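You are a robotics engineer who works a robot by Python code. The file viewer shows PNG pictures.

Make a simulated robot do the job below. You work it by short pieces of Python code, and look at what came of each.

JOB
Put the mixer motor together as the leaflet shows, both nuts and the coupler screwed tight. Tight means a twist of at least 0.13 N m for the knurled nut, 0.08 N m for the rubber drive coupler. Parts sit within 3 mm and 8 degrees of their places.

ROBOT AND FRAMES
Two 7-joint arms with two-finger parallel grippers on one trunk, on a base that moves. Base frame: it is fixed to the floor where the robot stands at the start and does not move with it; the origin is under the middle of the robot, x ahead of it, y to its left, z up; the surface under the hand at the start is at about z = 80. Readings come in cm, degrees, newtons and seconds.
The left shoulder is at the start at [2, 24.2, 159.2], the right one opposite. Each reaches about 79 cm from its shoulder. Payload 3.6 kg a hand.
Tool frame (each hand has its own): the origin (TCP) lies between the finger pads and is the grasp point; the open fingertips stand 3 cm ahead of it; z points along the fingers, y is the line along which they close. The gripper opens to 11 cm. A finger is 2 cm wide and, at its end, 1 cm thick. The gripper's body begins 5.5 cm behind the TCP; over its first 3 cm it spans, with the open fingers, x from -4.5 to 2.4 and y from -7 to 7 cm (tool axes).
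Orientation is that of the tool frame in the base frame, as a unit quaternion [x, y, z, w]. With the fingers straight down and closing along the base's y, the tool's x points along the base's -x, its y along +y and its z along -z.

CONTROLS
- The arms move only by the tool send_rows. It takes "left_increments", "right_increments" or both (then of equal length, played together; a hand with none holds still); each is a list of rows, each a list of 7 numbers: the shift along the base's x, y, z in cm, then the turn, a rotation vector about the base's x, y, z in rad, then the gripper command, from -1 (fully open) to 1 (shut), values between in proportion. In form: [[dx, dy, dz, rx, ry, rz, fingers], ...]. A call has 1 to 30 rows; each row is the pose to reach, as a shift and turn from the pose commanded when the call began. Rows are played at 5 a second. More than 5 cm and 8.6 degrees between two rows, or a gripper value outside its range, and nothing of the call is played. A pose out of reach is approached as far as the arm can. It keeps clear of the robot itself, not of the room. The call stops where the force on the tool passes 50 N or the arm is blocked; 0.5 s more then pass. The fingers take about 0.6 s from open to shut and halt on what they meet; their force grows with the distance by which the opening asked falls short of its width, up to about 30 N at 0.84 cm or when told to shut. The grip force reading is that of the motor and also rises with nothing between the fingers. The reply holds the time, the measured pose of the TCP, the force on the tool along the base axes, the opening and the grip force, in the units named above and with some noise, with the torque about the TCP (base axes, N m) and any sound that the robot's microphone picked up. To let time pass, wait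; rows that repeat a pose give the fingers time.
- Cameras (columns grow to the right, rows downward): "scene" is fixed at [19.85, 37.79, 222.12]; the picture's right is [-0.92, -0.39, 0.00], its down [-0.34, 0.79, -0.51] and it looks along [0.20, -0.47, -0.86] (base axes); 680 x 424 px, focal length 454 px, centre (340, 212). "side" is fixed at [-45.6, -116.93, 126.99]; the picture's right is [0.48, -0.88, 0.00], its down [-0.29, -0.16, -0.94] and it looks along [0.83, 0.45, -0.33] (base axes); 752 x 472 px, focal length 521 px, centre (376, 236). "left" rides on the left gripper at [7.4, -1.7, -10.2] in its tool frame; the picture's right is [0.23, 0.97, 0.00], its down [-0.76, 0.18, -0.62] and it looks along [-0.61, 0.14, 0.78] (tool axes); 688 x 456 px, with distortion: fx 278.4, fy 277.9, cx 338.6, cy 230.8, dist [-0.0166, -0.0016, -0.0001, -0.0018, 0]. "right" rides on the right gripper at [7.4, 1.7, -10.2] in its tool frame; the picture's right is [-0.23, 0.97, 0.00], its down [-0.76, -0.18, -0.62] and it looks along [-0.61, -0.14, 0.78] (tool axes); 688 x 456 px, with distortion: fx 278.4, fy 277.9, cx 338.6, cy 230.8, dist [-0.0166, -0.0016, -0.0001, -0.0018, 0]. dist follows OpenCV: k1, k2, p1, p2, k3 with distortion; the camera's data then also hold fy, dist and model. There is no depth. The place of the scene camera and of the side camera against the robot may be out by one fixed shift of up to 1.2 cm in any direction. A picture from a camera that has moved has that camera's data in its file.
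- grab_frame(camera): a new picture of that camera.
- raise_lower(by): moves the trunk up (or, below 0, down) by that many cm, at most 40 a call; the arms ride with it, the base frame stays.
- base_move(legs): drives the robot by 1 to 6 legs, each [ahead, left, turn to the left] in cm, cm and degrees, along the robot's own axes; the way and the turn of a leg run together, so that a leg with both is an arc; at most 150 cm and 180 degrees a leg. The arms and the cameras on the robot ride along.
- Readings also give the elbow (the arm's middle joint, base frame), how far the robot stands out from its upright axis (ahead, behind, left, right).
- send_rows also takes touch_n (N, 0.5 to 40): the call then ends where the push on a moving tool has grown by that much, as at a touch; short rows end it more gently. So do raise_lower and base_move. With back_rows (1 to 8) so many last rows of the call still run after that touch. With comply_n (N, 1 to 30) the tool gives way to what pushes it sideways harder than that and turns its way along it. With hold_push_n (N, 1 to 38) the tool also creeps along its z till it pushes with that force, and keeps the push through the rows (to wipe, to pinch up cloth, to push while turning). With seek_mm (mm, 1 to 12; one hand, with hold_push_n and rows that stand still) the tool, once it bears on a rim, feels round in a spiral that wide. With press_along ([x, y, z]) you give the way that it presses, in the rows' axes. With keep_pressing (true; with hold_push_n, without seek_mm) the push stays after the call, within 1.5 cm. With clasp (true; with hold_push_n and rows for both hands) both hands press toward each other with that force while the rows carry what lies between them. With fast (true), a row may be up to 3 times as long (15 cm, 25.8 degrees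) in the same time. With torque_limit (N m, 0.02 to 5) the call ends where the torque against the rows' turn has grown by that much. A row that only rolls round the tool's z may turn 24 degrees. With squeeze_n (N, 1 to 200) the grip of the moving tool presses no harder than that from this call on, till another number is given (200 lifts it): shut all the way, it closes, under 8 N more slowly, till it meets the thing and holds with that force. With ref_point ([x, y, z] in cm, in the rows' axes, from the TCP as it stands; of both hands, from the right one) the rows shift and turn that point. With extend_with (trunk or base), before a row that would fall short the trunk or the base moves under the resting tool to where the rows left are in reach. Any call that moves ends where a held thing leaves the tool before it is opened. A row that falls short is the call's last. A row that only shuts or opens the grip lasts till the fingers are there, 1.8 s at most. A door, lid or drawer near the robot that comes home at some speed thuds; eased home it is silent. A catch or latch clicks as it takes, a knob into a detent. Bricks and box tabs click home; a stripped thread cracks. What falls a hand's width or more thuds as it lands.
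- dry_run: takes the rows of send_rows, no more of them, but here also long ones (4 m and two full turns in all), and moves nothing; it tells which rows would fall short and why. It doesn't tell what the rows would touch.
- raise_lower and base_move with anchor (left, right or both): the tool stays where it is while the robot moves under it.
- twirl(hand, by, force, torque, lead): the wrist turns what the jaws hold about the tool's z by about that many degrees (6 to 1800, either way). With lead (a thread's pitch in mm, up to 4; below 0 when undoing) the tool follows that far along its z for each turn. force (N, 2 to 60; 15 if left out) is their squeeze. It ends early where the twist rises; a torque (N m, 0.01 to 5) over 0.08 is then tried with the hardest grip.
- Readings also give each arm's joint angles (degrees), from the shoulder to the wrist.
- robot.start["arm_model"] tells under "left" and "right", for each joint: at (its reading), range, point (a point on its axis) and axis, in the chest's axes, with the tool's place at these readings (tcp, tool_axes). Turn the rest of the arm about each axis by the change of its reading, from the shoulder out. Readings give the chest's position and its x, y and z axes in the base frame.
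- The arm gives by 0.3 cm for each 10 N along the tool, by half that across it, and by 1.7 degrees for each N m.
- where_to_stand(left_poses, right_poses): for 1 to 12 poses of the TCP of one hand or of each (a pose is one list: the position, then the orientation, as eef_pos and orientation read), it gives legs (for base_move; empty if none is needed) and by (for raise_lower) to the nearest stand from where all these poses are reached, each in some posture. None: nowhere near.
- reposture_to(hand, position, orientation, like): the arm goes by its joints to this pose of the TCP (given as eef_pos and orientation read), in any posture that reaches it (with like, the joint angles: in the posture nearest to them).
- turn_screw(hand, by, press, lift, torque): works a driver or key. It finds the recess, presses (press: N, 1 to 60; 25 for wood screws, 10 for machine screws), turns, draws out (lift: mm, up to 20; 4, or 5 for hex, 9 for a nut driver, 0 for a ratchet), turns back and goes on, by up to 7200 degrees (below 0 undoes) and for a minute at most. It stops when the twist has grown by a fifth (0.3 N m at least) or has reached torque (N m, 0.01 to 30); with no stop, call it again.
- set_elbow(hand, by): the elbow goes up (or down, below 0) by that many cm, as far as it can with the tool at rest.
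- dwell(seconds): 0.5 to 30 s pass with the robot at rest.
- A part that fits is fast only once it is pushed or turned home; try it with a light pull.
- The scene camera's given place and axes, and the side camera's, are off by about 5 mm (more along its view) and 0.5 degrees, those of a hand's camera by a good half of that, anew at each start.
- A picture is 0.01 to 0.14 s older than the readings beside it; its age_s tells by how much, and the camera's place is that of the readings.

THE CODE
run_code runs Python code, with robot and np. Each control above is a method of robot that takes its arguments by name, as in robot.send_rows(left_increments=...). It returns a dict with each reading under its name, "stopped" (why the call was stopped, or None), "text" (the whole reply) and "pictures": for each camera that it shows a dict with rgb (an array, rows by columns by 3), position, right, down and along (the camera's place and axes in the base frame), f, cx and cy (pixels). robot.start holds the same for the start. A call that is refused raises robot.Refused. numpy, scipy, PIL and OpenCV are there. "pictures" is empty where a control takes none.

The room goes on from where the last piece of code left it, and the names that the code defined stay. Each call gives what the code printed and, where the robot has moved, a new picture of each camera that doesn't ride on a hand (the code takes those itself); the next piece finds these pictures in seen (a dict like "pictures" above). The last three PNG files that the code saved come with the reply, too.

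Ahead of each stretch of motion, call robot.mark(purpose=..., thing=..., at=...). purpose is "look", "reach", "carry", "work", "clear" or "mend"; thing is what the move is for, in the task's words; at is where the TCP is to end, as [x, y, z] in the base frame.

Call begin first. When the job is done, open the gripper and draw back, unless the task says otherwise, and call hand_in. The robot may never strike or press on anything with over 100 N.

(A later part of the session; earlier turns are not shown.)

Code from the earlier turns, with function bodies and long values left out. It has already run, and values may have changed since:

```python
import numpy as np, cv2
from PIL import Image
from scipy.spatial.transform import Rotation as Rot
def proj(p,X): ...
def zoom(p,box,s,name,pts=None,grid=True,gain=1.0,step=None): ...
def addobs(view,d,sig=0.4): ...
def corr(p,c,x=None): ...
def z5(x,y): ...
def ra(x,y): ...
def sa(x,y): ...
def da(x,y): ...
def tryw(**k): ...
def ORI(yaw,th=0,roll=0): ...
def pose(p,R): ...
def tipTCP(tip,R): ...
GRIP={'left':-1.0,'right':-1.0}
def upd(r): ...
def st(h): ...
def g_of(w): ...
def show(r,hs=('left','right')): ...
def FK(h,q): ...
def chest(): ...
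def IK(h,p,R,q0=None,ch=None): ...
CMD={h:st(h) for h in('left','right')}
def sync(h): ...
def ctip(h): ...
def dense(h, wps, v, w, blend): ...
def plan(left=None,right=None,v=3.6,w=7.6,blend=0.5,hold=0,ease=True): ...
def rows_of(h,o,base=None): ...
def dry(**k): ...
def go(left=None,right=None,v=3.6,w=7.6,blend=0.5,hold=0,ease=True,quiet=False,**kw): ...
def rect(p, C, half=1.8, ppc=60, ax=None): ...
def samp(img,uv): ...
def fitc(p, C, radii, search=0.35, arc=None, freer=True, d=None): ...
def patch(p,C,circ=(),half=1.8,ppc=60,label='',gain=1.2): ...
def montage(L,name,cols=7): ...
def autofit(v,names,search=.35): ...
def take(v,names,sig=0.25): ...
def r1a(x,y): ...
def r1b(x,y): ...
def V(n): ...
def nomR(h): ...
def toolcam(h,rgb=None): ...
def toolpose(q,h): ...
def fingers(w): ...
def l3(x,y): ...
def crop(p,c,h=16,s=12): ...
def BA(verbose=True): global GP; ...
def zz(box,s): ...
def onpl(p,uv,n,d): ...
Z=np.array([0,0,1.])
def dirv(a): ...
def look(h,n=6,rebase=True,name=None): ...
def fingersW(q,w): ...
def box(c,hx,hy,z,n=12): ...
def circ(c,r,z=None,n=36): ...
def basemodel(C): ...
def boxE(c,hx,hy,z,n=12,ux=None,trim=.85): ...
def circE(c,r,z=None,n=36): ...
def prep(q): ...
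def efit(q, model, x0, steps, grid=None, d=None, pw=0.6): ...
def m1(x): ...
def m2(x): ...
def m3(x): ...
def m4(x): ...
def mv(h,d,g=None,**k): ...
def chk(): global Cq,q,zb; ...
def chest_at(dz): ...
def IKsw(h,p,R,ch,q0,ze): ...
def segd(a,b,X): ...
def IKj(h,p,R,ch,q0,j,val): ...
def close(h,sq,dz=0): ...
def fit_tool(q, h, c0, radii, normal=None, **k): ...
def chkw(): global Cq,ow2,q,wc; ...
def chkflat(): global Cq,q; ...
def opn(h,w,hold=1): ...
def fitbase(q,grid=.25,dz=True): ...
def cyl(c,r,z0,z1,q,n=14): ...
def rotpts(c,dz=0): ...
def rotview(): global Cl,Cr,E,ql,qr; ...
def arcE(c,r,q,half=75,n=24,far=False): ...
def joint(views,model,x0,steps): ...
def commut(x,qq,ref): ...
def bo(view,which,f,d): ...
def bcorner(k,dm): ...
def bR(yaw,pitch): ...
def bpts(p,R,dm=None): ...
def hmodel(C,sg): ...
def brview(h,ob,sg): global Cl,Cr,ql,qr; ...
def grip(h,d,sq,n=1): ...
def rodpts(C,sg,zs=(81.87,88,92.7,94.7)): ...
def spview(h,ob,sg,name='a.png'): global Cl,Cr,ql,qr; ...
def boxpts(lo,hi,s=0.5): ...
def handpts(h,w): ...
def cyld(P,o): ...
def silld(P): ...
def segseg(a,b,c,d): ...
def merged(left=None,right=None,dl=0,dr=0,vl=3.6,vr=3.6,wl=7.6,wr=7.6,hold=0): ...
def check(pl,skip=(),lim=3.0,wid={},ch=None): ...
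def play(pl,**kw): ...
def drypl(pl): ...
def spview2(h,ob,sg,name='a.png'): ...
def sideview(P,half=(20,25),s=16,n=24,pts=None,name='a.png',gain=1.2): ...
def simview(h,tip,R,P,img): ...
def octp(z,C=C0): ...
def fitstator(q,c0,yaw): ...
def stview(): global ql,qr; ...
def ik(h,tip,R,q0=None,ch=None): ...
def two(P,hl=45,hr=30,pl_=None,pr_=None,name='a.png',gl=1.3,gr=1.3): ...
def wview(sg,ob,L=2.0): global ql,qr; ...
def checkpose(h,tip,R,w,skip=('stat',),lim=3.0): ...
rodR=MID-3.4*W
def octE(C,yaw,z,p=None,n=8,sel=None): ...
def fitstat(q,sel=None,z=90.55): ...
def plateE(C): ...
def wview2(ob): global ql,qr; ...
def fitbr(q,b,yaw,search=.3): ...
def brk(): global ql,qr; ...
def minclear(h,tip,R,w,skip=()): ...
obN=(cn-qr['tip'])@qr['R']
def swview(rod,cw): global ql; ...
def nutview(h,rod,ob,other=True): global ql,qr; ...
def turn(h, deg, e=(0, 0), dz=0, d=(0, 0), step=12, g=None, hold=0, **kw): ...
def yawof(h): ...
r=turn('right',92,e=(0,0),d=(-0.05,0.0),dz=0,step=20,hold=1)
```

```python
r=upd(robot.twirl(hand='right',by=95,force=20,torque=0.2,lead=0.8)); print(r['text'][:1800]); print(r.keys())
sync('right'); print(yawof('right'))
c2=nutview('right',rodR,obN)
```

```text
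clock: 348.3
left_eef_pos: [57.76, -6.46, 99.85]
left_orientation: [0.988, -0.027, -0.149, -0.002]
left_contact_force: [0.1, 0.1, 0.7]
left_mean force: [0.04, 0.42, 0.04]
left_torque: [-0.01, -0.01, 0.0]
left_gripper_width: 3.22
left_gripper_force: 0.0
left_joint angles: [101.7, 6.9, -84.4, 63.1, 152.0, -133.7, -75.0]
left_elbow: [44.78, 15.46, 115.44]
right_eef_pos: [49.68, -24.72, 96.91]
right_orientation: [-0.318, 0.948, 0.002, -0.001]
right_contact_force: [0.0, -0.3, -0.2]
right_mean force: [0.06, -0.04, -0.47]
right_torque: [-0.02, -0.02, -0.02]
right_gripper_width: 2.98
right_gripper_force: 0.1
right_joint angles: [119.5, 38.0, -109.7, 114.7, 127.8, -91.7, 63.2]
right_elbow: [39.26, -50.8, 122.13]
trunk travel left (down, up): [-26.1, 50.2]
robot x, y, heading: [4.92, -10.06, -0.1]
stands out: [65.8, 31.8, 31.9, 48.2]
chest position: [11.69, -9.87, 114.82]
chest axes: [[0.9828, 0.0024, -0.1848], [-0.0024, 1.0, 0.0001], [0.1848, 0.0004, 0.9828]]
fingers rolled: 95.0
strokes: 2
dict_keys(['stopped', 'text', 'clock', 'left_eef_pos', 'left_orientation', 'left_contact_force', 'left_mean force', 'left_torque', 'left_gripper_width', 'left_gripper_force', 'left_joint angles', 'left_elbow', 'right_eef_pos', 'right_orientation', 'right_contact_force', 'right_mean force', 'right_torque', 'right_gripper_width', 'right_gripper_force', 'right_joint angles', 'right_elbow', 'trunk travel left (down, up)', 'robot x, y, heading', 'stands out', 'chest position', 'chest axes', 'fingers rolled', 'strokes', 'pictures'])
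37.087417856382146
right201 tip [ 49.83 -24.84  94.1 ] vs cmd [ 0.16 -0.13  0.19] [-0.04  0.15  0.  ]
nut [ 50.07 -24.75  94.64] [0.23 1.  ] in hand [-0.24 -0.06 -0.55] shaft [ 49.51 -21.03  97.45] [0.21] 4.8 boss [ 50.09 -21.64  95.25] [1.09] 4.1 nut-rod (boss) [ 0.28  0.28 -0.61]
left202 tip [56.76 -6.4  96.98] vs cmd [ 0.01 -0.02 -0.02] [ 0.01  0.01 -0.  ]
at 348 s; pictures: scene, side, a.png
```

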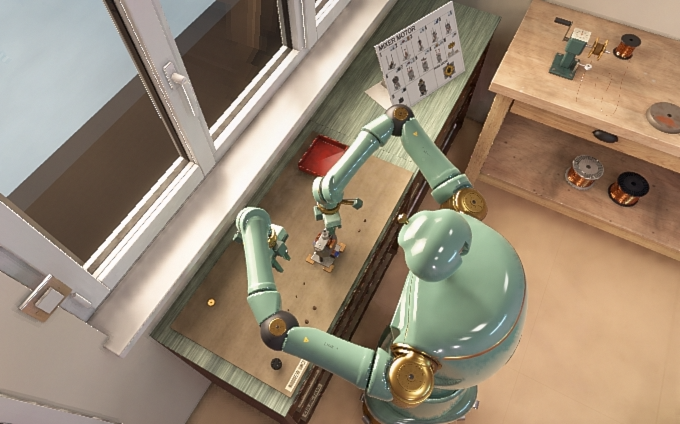

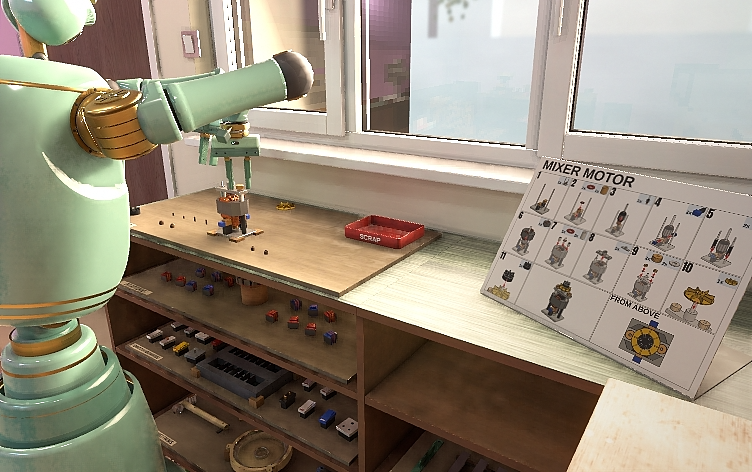

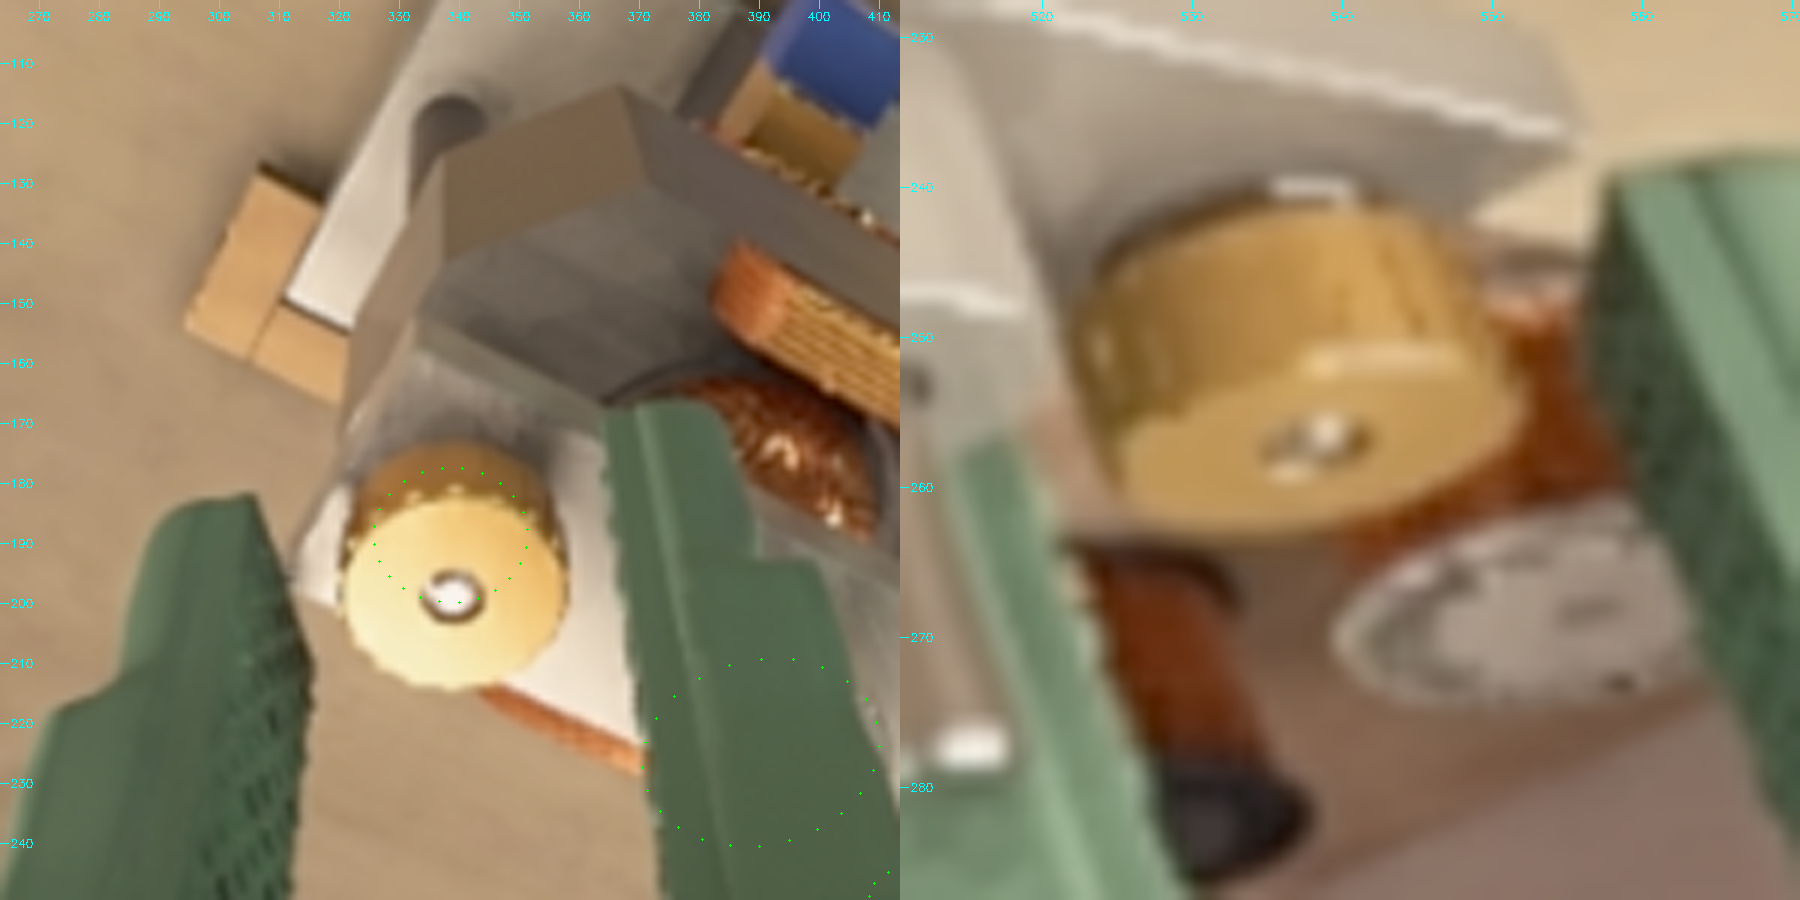

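```python
def stroke(h,deg=90,wopen=2.65,sq=20,dz=-0.03,up=0.01,tl=0.1,back=None,d=(0,0),opened=False,step=18,sgn=-1):
    # open, swing back, shut; then turn with a torque limit
    p0,R0=CMD[h]; go_=g_of(wopen); rows=[]
    if not opened: rows.append([0,0,0,0,0,0,go_])
    b=deg if back is None else back; n=int(np.ceil(abs(b)/23.)); zax=-R0[:,2]*(-sgn)
    for k in range(1,n+1):
        rows.append([d[0]*k/n,d[1]*k/n,up*k/n,*(zax*np.radians(b)*k/n),go_])
    last=rows[-1][:6] if n else [d[0],d[1],up,0,0,0]
    rows.append([*last,1.0])
    r=upd(robot.send_rows(**{h+'_increments':rows},squeeze_n=sq))
    Rb=Rot.from_rotvec(last[3:6]).as_matrix(); CMD[h]=(p0+np.array(last[:3]),Rb@R0); GRIP[h]=1.0
    s1=f"back t{r['clock']} w{r[h+'_gripper_width']} F{r[h+'_contact_force']} T{r[h+'_torque']} {r['stopped']}"
    if r['stopped']: print(s1); return r
    n=int(np.ceil(deg/step)); rows=[[0,0,dz*k/n,*(-zax*np.radians(deg)*k/n),1.0] for k in range(1,n+1)]
    r=upd(robot.send_rows(**{h+'_increments':rows},torque_limit=tl))
    CMD[h]=(CMD[h][0]+dz*Z,Rot.from_rotvec(rows[-1][3:6]).as_matrix()@CMD[h][1])
    if r['stopped']: sync(h)
    print(s1,'| turn t',r['clock'],'pos',r[h+'_eef_pos'],'w',r[h+'_gripper_width'],'F',r[h+'_contact_force'],'T',r[h+'_torque'],'yaw %.0f'%yawof(h),r['stopped'])
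    return r
def gapview(o,rod,name='a.png',keep=[]):
    q2=look(o,14); u=proj(q2,np.r_[rod[:2],94.3])[0].round().astype(int); u=np.clip(u,30,[657,425])
    return zoom(q2,(u[0]-25,u[1]-25,u[0]+25,u[1]+25),15,None,gain=1.3)
G0=gapview('left',rodR)
r=stroke('right',back=93,opened=True)
for i in range(3):
    if r['stopped']: break
    r=stroke('right')
G1=gapview('left',rodR)
Image.fromarray(np.concatenate([G0,G1],1)).save('a.png')
```

```text
left203 tip [56.76 -6.4  96.98] vs cmd [0. 0. 0.] [ 0.    0.01 -0.  ]
back t350.2 w1.87 F[-1.0, 0.5, 0.3] T[0.02, 0.06, 0.0] None | turn t 351.8 pos [49.88, -24.63, 97.03] w 1.84 F [1.7, -1.1, 1.9] T [-0.03, 0.03, -0.01] yaw 40 None
back t353.7 w1.88 F[0.4, 2.4, 0.9] T[0.0, 0.07, 0.04] None | turn t 355.2 pos [49.9, -24.66, 96.91] w 1.85 F [3.0, 4.1, -0.5] T [0.03, -0.04, 0.02] yaw 40 None
back t358.4 w1.85 F[0.8, 1.2, 0.0] T[0.04, 0.05, 0.04] None | turn t 360.0 pos [49.79, -24.62, 96.82] w 1.85 F [2.2, 3.6, -0.1] T [0.07, 0.0, 0.03] yaw 40 None
back t362.4 w1.86 F[0.8, 1.6, 0.5] T[-0.02, 0.03, -0.03] None | turn t 363.9 pos [49.77, -24.67, 96.84] w 1.86 F [-1.5, -2.5, 0.0] T [-0.04, 0.0, 0.04] yaw 40 None
left204 tip [56.73 -6.42 96.98] vs cmd [-0.02 -0.03  0.  ] [ 0.02  0.01 -0.  ]
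at 364 s; pictures: scene, side, a.png
```

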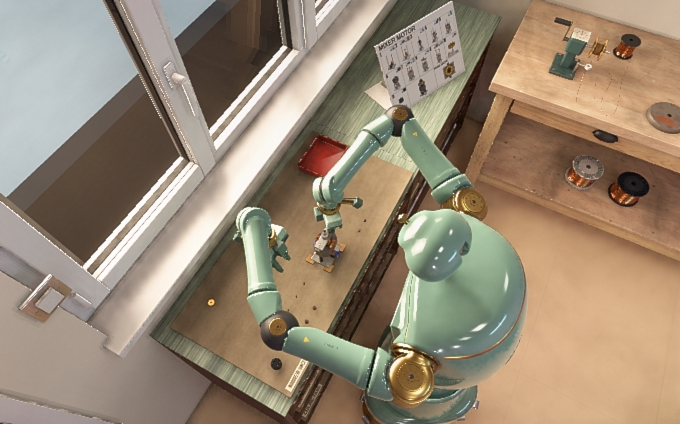

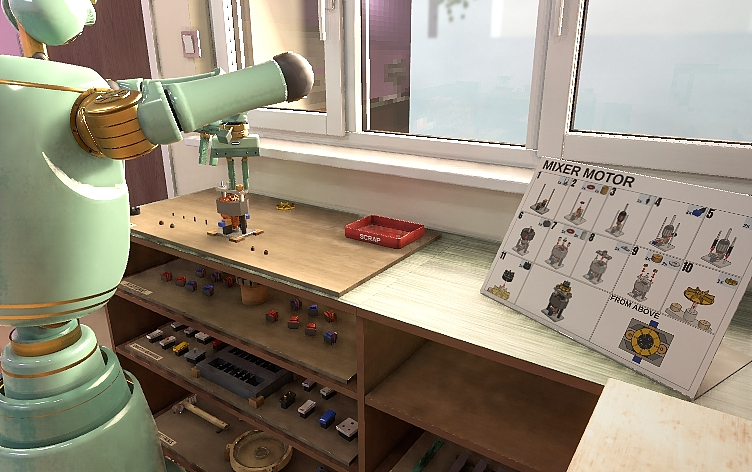

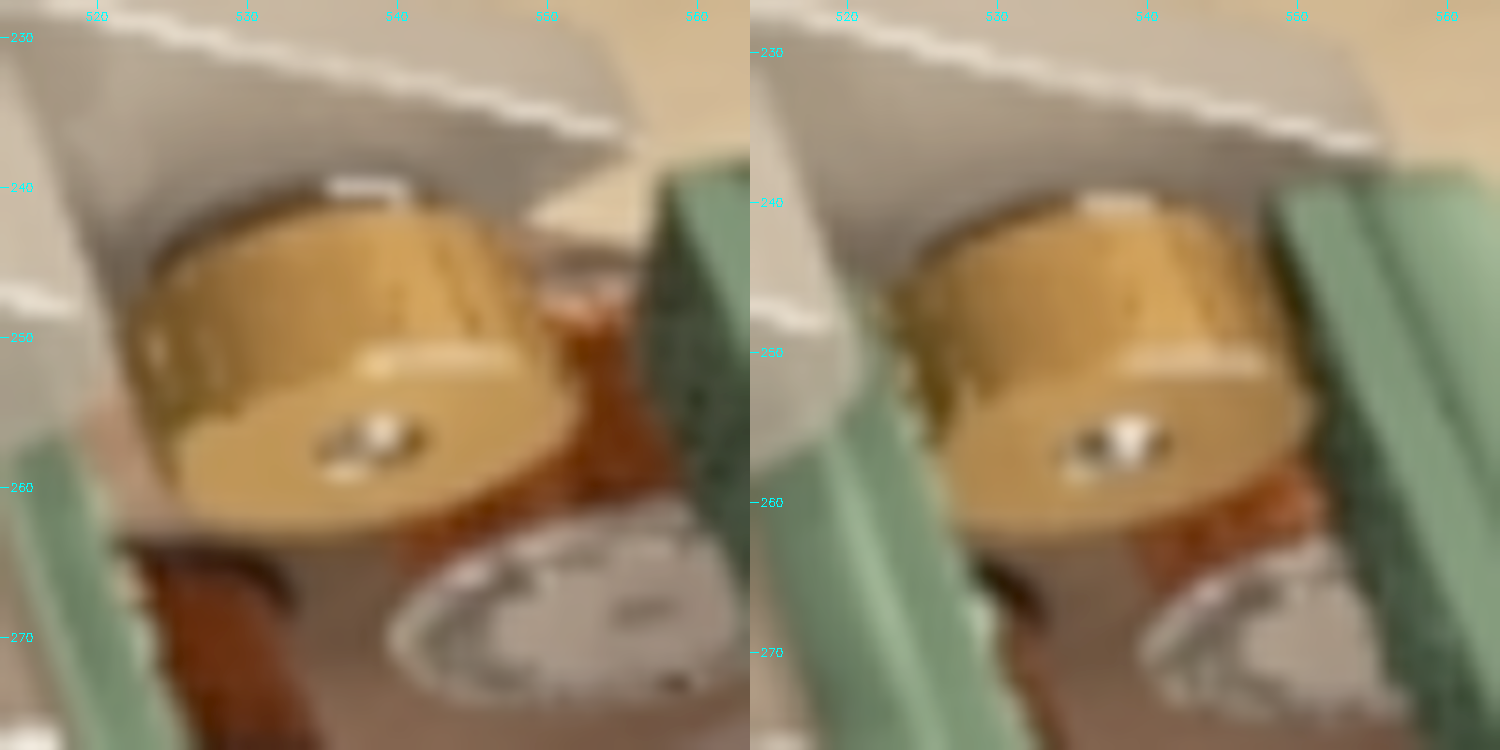

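```python
for i in range(8):
    r=stroke('right',dz=-0.02,up=0.015)
    if r['stopped']: break
G2=gapview('left',rodR)
Image.fromarray(np.concatenate([G1,G2],1)).save('a.png')
```

```text
back t366.3 w1.85 F[-2.8, -0.2, 1.3] T[0.04, -0.07, 0.0] None | turn t 367.8 pos [49.79, -24.66, 96.82] w 1.85 F [1.1, 0.7, 1.0] T [0.05, -0.02, 0.0] yaw 40 None
back t369.9 w1.92 F[-1.1, 2.0, 0.3] T[-0.03, 0.04, 0.01] None | turn t 371.4 pos [49.87, -24.7, 96.85] w 1.87 F [1.1, 1.1, 1.0] T [0.06, 0.0, 0.03] yaw 40 None
back t373.5 w1.86 F[0.6, 0.3, 0.2] T[0.03, -0.04, 0.02] None | turn t 375.0 pos [49.88, -24.71, 96.81] w 1.87 F [0.4, 1.4, 1.0] T [-0.04, -0.04, 0.02] yaw 40 None
back t377.1 w1.89 F[1.8, 0.0, -0.1] T[0.04, -0.02, 0.03] None | turn t 378.5 pos [49.86, -24.63, 97.02] w 1.85 F [1.3, -0.1, 5.4] T [-0.02, -0.03, 0.03] yaw 40 None
back t381.6 w1.85 F[2.2, -0.1, 1.3] T[0.02, -0.02, 0.02] None | turn t 383.0 pos [49.91, -24.71, 96.92] w 1.85 F [3.0, 0.0, -0.4] T [-0.02, -0.05, 0.04] yaw 40 None
back t385.5 w1.86 F[-2.2, 1.5, -0.2] T[-0.02, 0.01, -0.04] None | turn t 386.9 pos [49.74, -24.73, 96.86] w 1.85 F [4.1, 0.1, 0.0] T [0.06, -0.13, 0.04] yaw 40 None
back t389.4 w1.85 F[0.1, 1.6, 2.0] T[-0.01, 0.02, -0.01] None | turn t 391.0 pos [49.83, -24.8, 96.75] w 1.85 F [3.4, 1.0, -0.1] T [0.0, -0.07, -0.01] yaw 40 None
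back t393.1 w1.92 F[1.9, 0.2, -0.3] T[-0.08, -0.02, 0.04] None | turn t 394.5 pos [49.78, -24.65, 96.73] w 1.87 F [2.0, 0.0, 1.9] T [0.0, -0.05, 0.02] yaw 40 None
left205 tip [56.76 -6.4  96.96] vs cmd [ 0.03  0.02 -0.02] [ 0.01  0.03 -0.01]
at 395 s; pictures: scene, side, a.png
```

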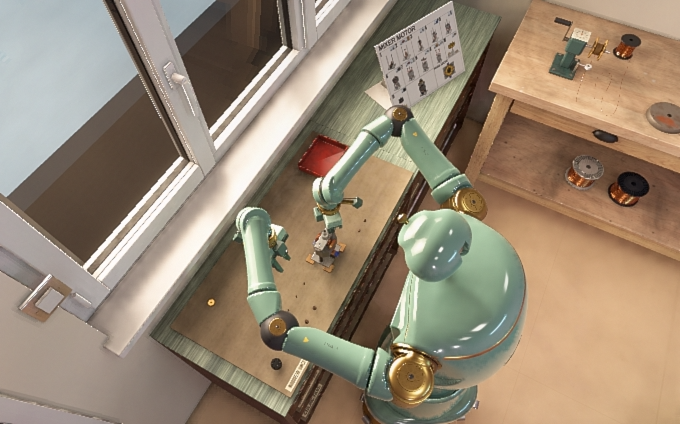

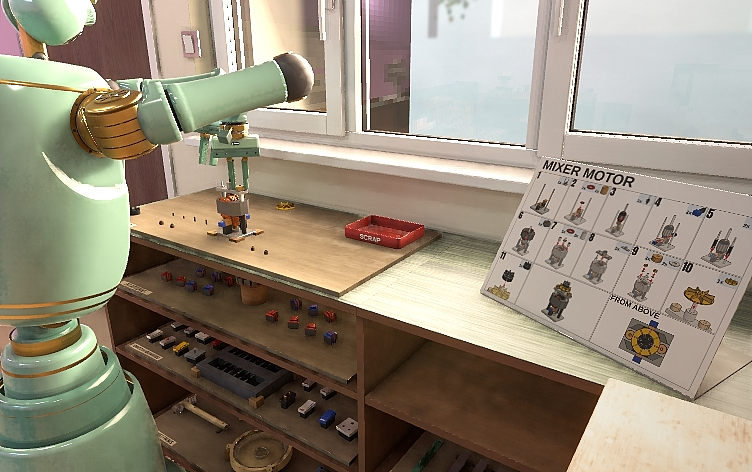

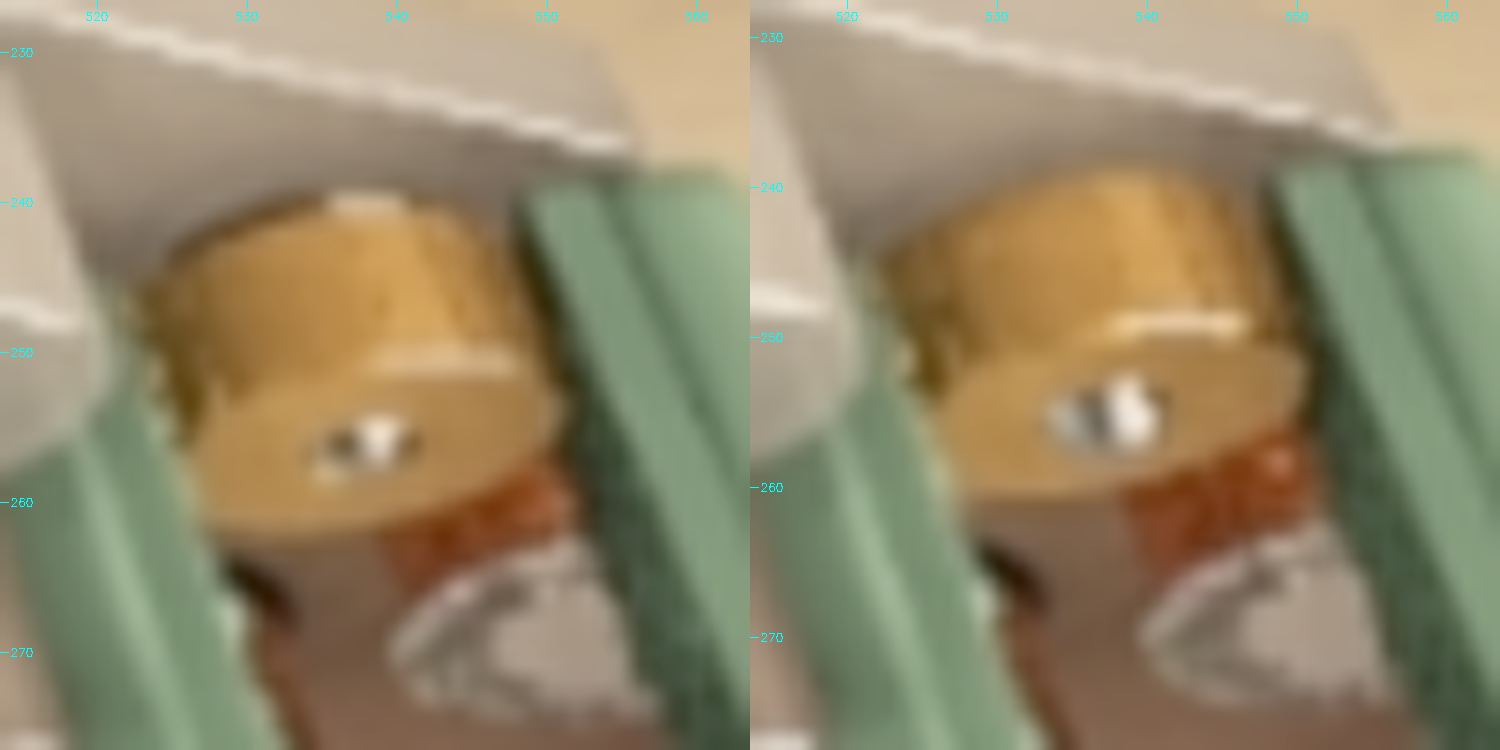

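```python
for i in range(8):
    r=stroke('right',dz=-0.02,up=0.02,sq=30)
    if r['stopped']: break
print(r['text'][:300])
G3=gapview('left',rodR)
Image.fromarray(np.concatenate([G2,G3],1)).save('a.png')
```

```text
back t396.7 w1.84 F[0.8, 1.6, 0.4] T[-0.03, -0.04, 0.04] None | turn t 398.6 pos [49.78, -24.67, 96.71] w 1.84 F [1.9, 3.4, -0.2] T [0.0, 0.0, 0.02] yaw 40 stopped in row 5 (right hand): the torque grew by the amount asked; the commanded pose is now the measured one
clock: 398.6
left_eef_pos: [57.63, -6.54, 99.87]
left_orientation: [0.988, -0.027, -0.15, -0.002]
left_contact_force: [-0.8, -0.5, 1.2]
left_torque: [-0.03, -0.01, 0.06]
left_gripper_width: 3.22
left_gripper_force: 0.1
left_joint angles: [101.7, 6.9, -84.4, 63.1, 152.0, -133.7, -75.0]
left_elbow: [4
left206 tip [56.76 -6.37 96.98] vs cmd [0.   0.03 0.02] [-0.02  0.01  0.  ]
at 399 s; pictures: scene, side, a.png
```

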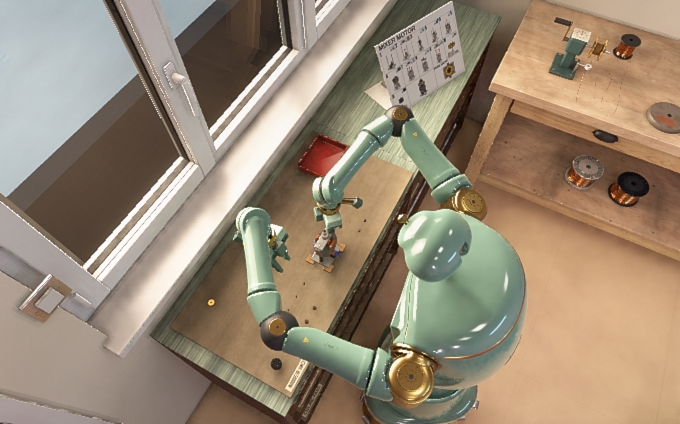

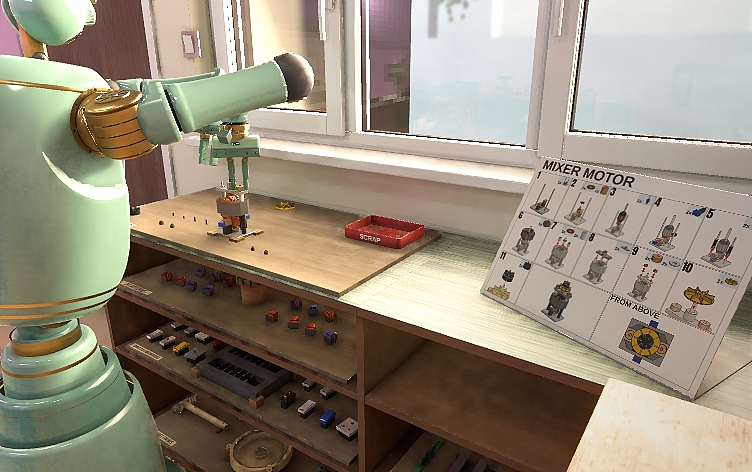

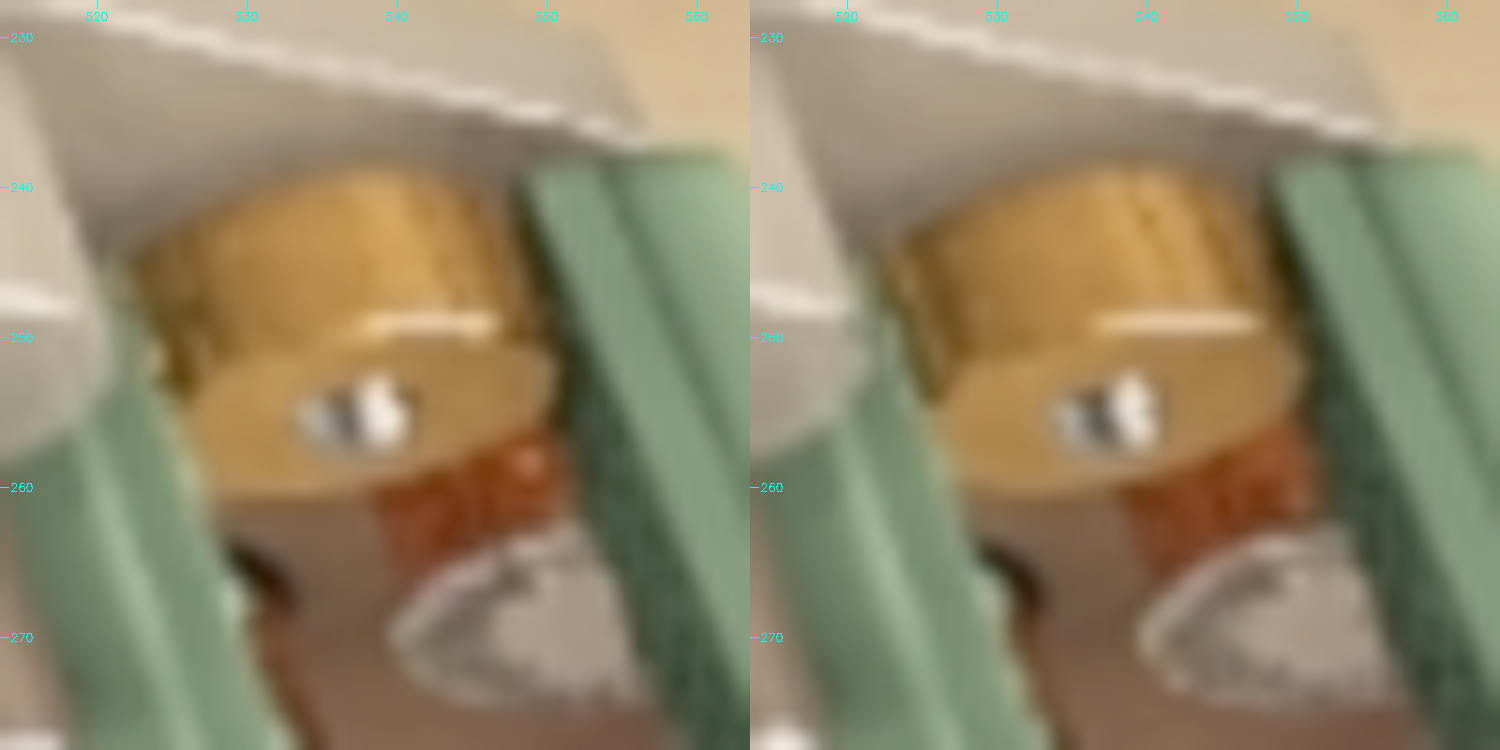

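```python
r=stroke('right',deg=80,back=85,dz=-0.01,up=0.02,sq=30,tl=0.2,step=4)
print(r['text'][:200]); print(r['right_torque'], r.get('sound'))
G4=gapview('left',rodR)
Image.fromarray(np.concatenate([G3,G4],1)).save('a.png')
```

```text
back t400.7 w1.84 F[1.2, 0.7, 0.6] T[0.03, 0.0, -0.04] None | turn t 402.8 pos [49.8, -24.75, 96.79] w 1.83 F [0.4, 0.1, 0.1] T [0.03, -0.02, -0.05] yaw 111 stopped in row 5 (right hand): the torque grew by the amount asked; the commanded pose is now the measured one
clock: 402.8
left_eef_pos: [57.63, -6.56, 99.87]
left_orientation: [0.988, -0.027, -0.15, -0.002]
left_contact_force: [0.0, 0.3, 0.3]
left_torque: [-0.02, -0.02, 0.02]
left_gripper_width: 3.22
left_gr
[0.03, -0.02, -0.05] None
left207 tip [56.77 -6.39 96.97] vs cmd [ 0.01 -0.02 -0.01] [-0.01  0.01 -0.  ]
at 403 s; pictures: scene, side, a.png
```

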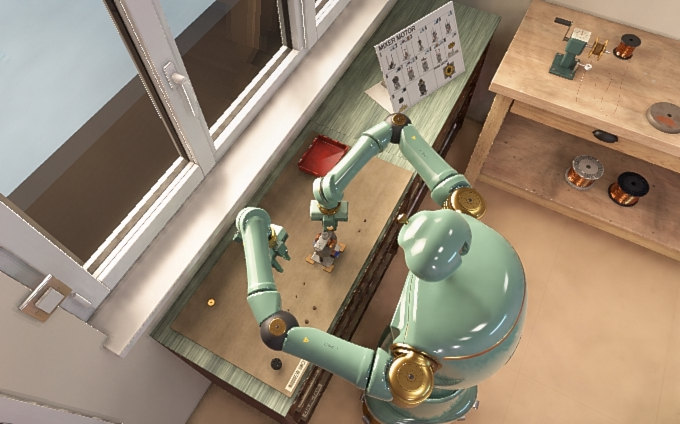

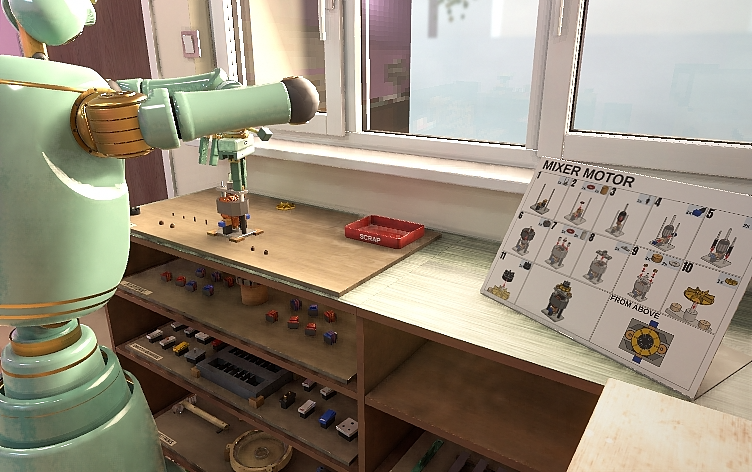

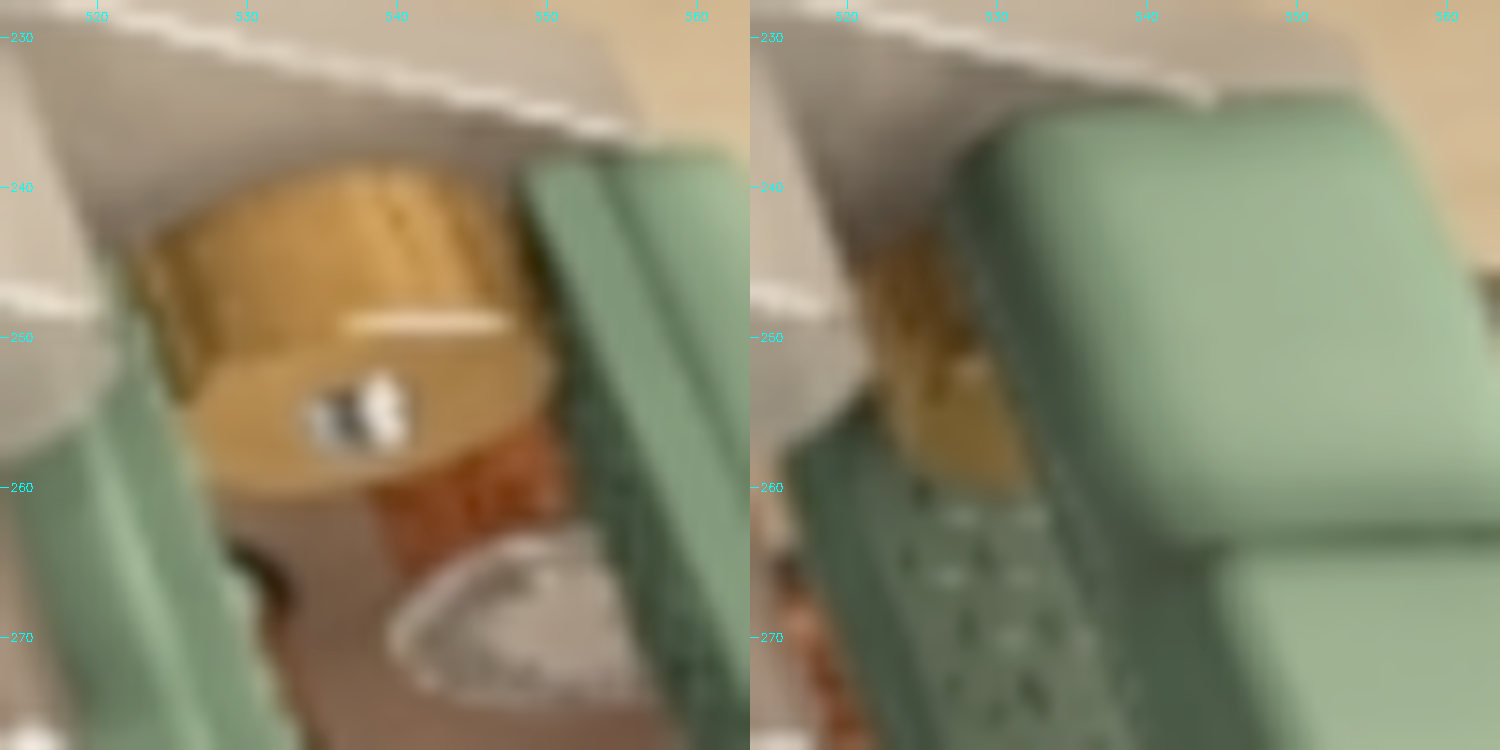

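```python
def meanT(h,n=12):
    T=[];F=[]
    for i in range(n):
        g=robot.grab_frame(camera=h)
        if h+'_torque' not in g: return None
        T.append(g[h+'_torque']); F.append(g[h+'_contact_force'])
    return np.mean(T,0),np.std(T,0),np.mean(F,0),g['clock']
print(meanT('right'))
zax=-CMD['right'][1][:,2]
rows=[[0,0,0,*(-zax*np.radians(a)),1.0] for a in (1.3,2.6,4,4)]
r=upd(robot.send_rows(right_increments=rows,torque_limit=0.3)); show(r,('right',)); print(r['right_torque'],r.get('sound'),r['text'][:120])
print(meanT('right')); sync('right'); print(yawof('right'))
```

```text
None
t 404.5 stopped: None
  right tcp [ 49.8  -24.76  96.79] tip [ 49.79 -24.72  93.79] z [-0.    0.01 -1.  ] y [-0.96 -0.3  -0.  ] F [0.8, 0.6, 1.5] T [0.03, 0.01, 0.11] w 1.83 gf 30.7 
     q [108.3, 40.5, -96.7, 115.0, 127.0, -103.0, -1.0] elb [38.85, -52.06, 117.71]
  | right joints allow a turn about the tool's z of: [200.0, -210.0]
[0.03, 0.01, 0.11] None clock: 404.5
left_eef_pos: [57.62, -6.55, 99.87]
left_orientation: [0.988, -0.027, -0.15, -0.002]
left_contact_force: [-
None
107.24671459292993
at 405 s; pictures: scene, side
```

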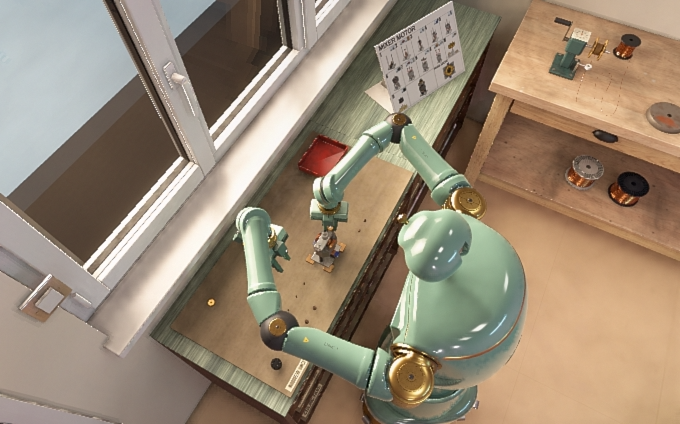

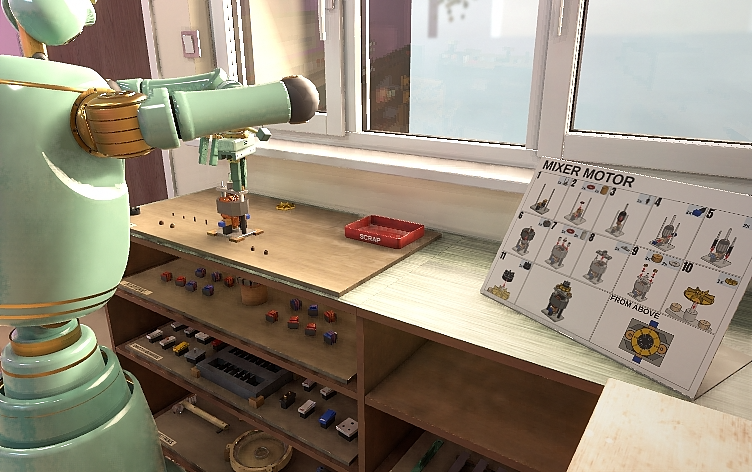

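```python
r=upd(robot.dwell(seconds=0.5)); T0=r['right_torque'][2]; print('T0',r['right_torque'])
zax=-CMD['right'][1][:,2]
lim=float(np.clip(0.26-max(T0,0),0.14,0.24))
rows=[[0,0,0,*(-zax*np.radians(a)),1.0] for a in np.arange(2,25,2.)]
r=upd(robot.send_rows(right_increments=rows,torque_limit=lim)); show(r,('right',)); print(lim,r['right_torque'],r.get('sound'))
sync('right'); print(yawof('right'))
```

```text
T0 [0.03, -0.04, 0.06]
t 408.5 stopped: None
  right tcp [ 49.78 -24.74  96.78] tip [ 49.78 -24.71  93.78] z [ 0.    0.01 -1.  ] y [-0.99  0.12  0.  ] F [1.8, -1.0, 1.7] T [0.02, -0.13, 0.07] w 1.84 gf 30.0 
     q [111.9, 39.9, -101.0, 115.1, 126.8, -99.1, 21.6] elb [38.98, -51.64, 118.93]
  | right joints allow a turn about the tool's z of: [180.0, -230.0]
0.2 [0.02, -0.13, 0.07] None
82.94317603939105
at 409 s; pictures: scene, side
```

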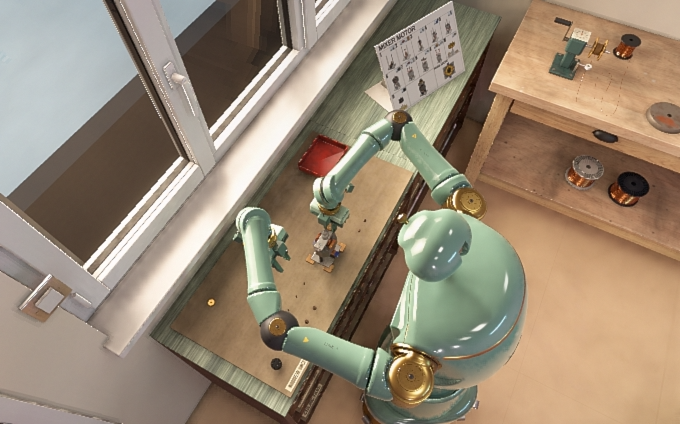

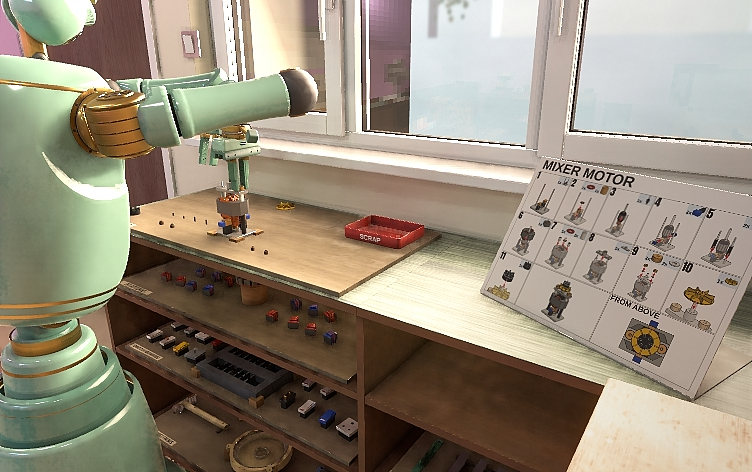

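```python
qa=look('right',24)
Image.fromarray(zoom(qa,(308,165,368,225),15,None,gain=1.2)).save('a.png')
ql1=look('left',20); Image.fromarray(zoom(ql1,(508,225,568,285),15,None,gain=1.2)).save('b.png')
```

```text
right208 tip [ 49.82 -24.75  93.75] vs cmd [ 0.04 -0.04 -0.03] [ 0.02  0.02 -0.09]
left209 tip [56.78 -6.41 96.96] vs cmd [ 0.01 -0.03 -0.01] [ 0.01  0.02 -0.  ]
at 409 s; pictures: a.png, b.png
```

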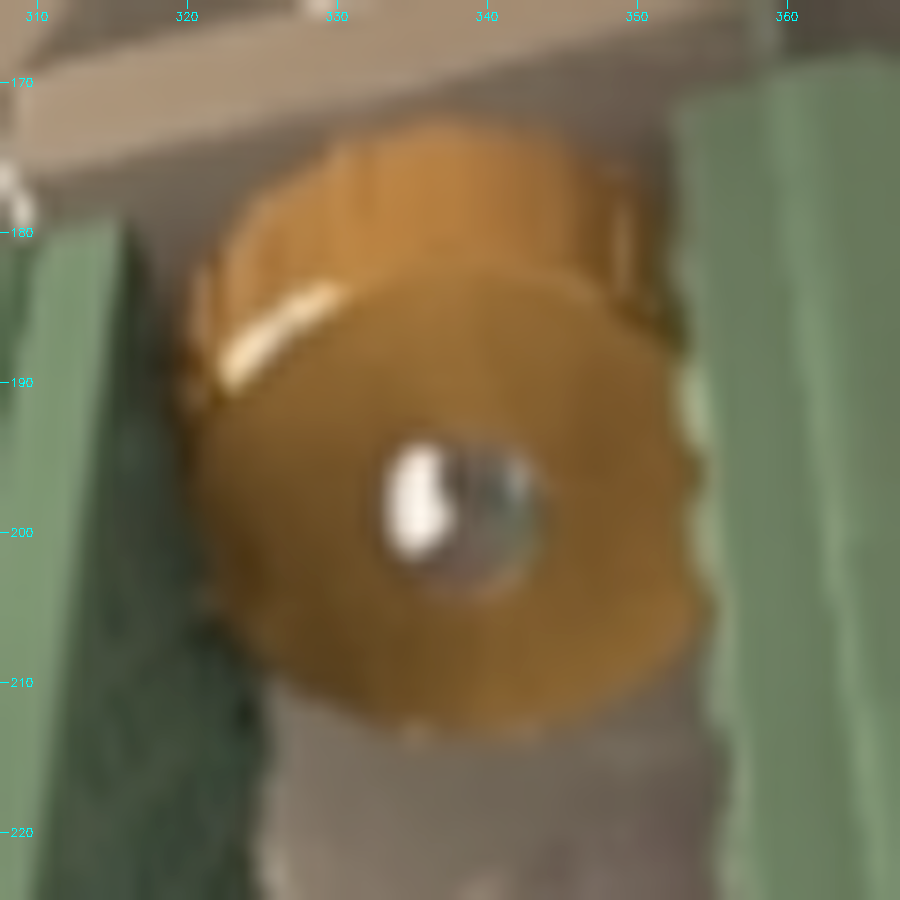

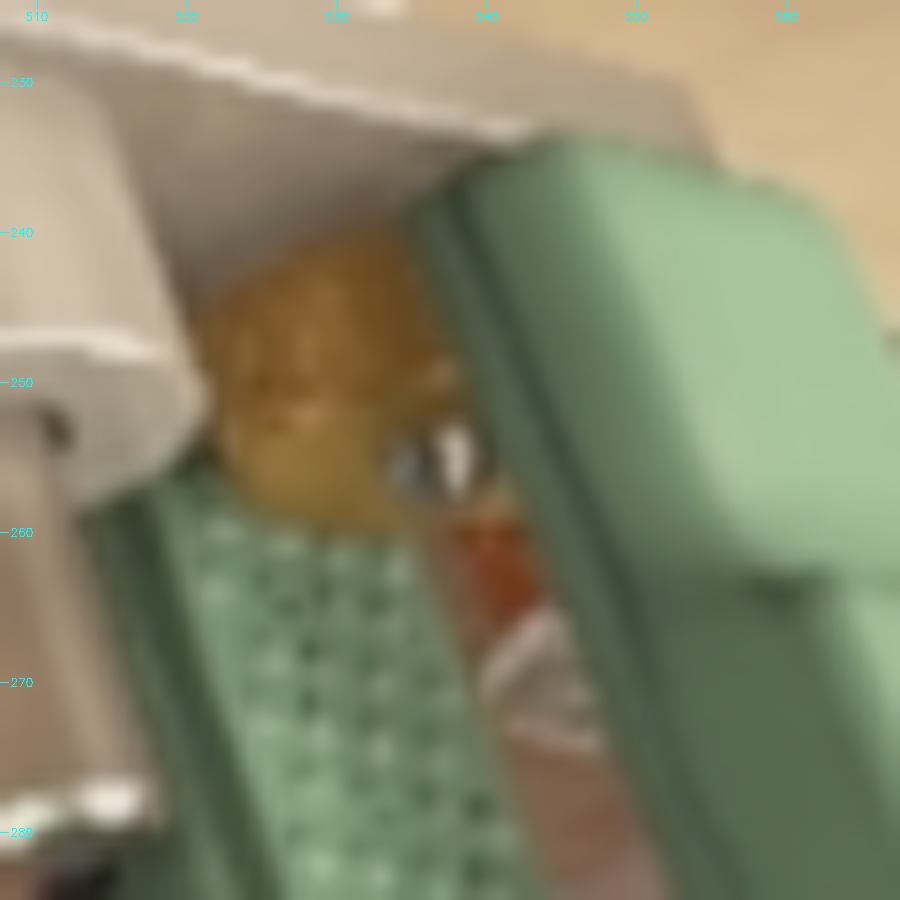

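```python
zax=-CMD['right'][1][:,2]
rows=[[0,0,0,*(-zax*np.radians(a)),1.0] for a in (2.25,4.5,6.75,9)]
r=upd(robot.send_rows(right_increments=rows,torque_limit=0.16)); show(r,('right',)); print(r['right_torque'],r.get('sound'))
sync('right'); print(yawof('right'))
qb=look('right',24)
Image.fromarray(np.concatenate([zoom(qa,(308,165,368,225),15,None,gain=1.2),zoom(qb,(308,165,368,225),15,None,gain=1.2)],1)).save('a.png')
```

```text
t 409.8 stopped: stopped in row 4 (right hand): the torque grew by the amount asked; the commanded pose is now the measured one
  right tcp [ 49.8  -24.72  96.78] tip [ 49.79 -24.67  93.78] z [-0.    0.02 -1.  ] y [-0.97  0.24  0.01] F [1.6, 2.0, 0.3] T [0.0, 0.03, -0.03] w 1.85 gf 29.7 
     q [112.8, 39.9, -102.1, 115.0, 126.9, -97.8, 27.4] elb [39.46, -51.76, 119.2]
  | right joints allow a turn about the tool's z of: [170.0, -240.0]
  | stopped in row 4 (right hand): the torque grew by the amount asked; the commanded pose is now the measured one
[0.0, 0.03, -0.03] None
76.18956887094043
right210 tip [ 49.75 -24.77  93.86] vs cmd [-0.04 -0.09  0.08] [-0.11 -0.01 -0.16]
at 410 s; pictures: scene, side, a.png
```

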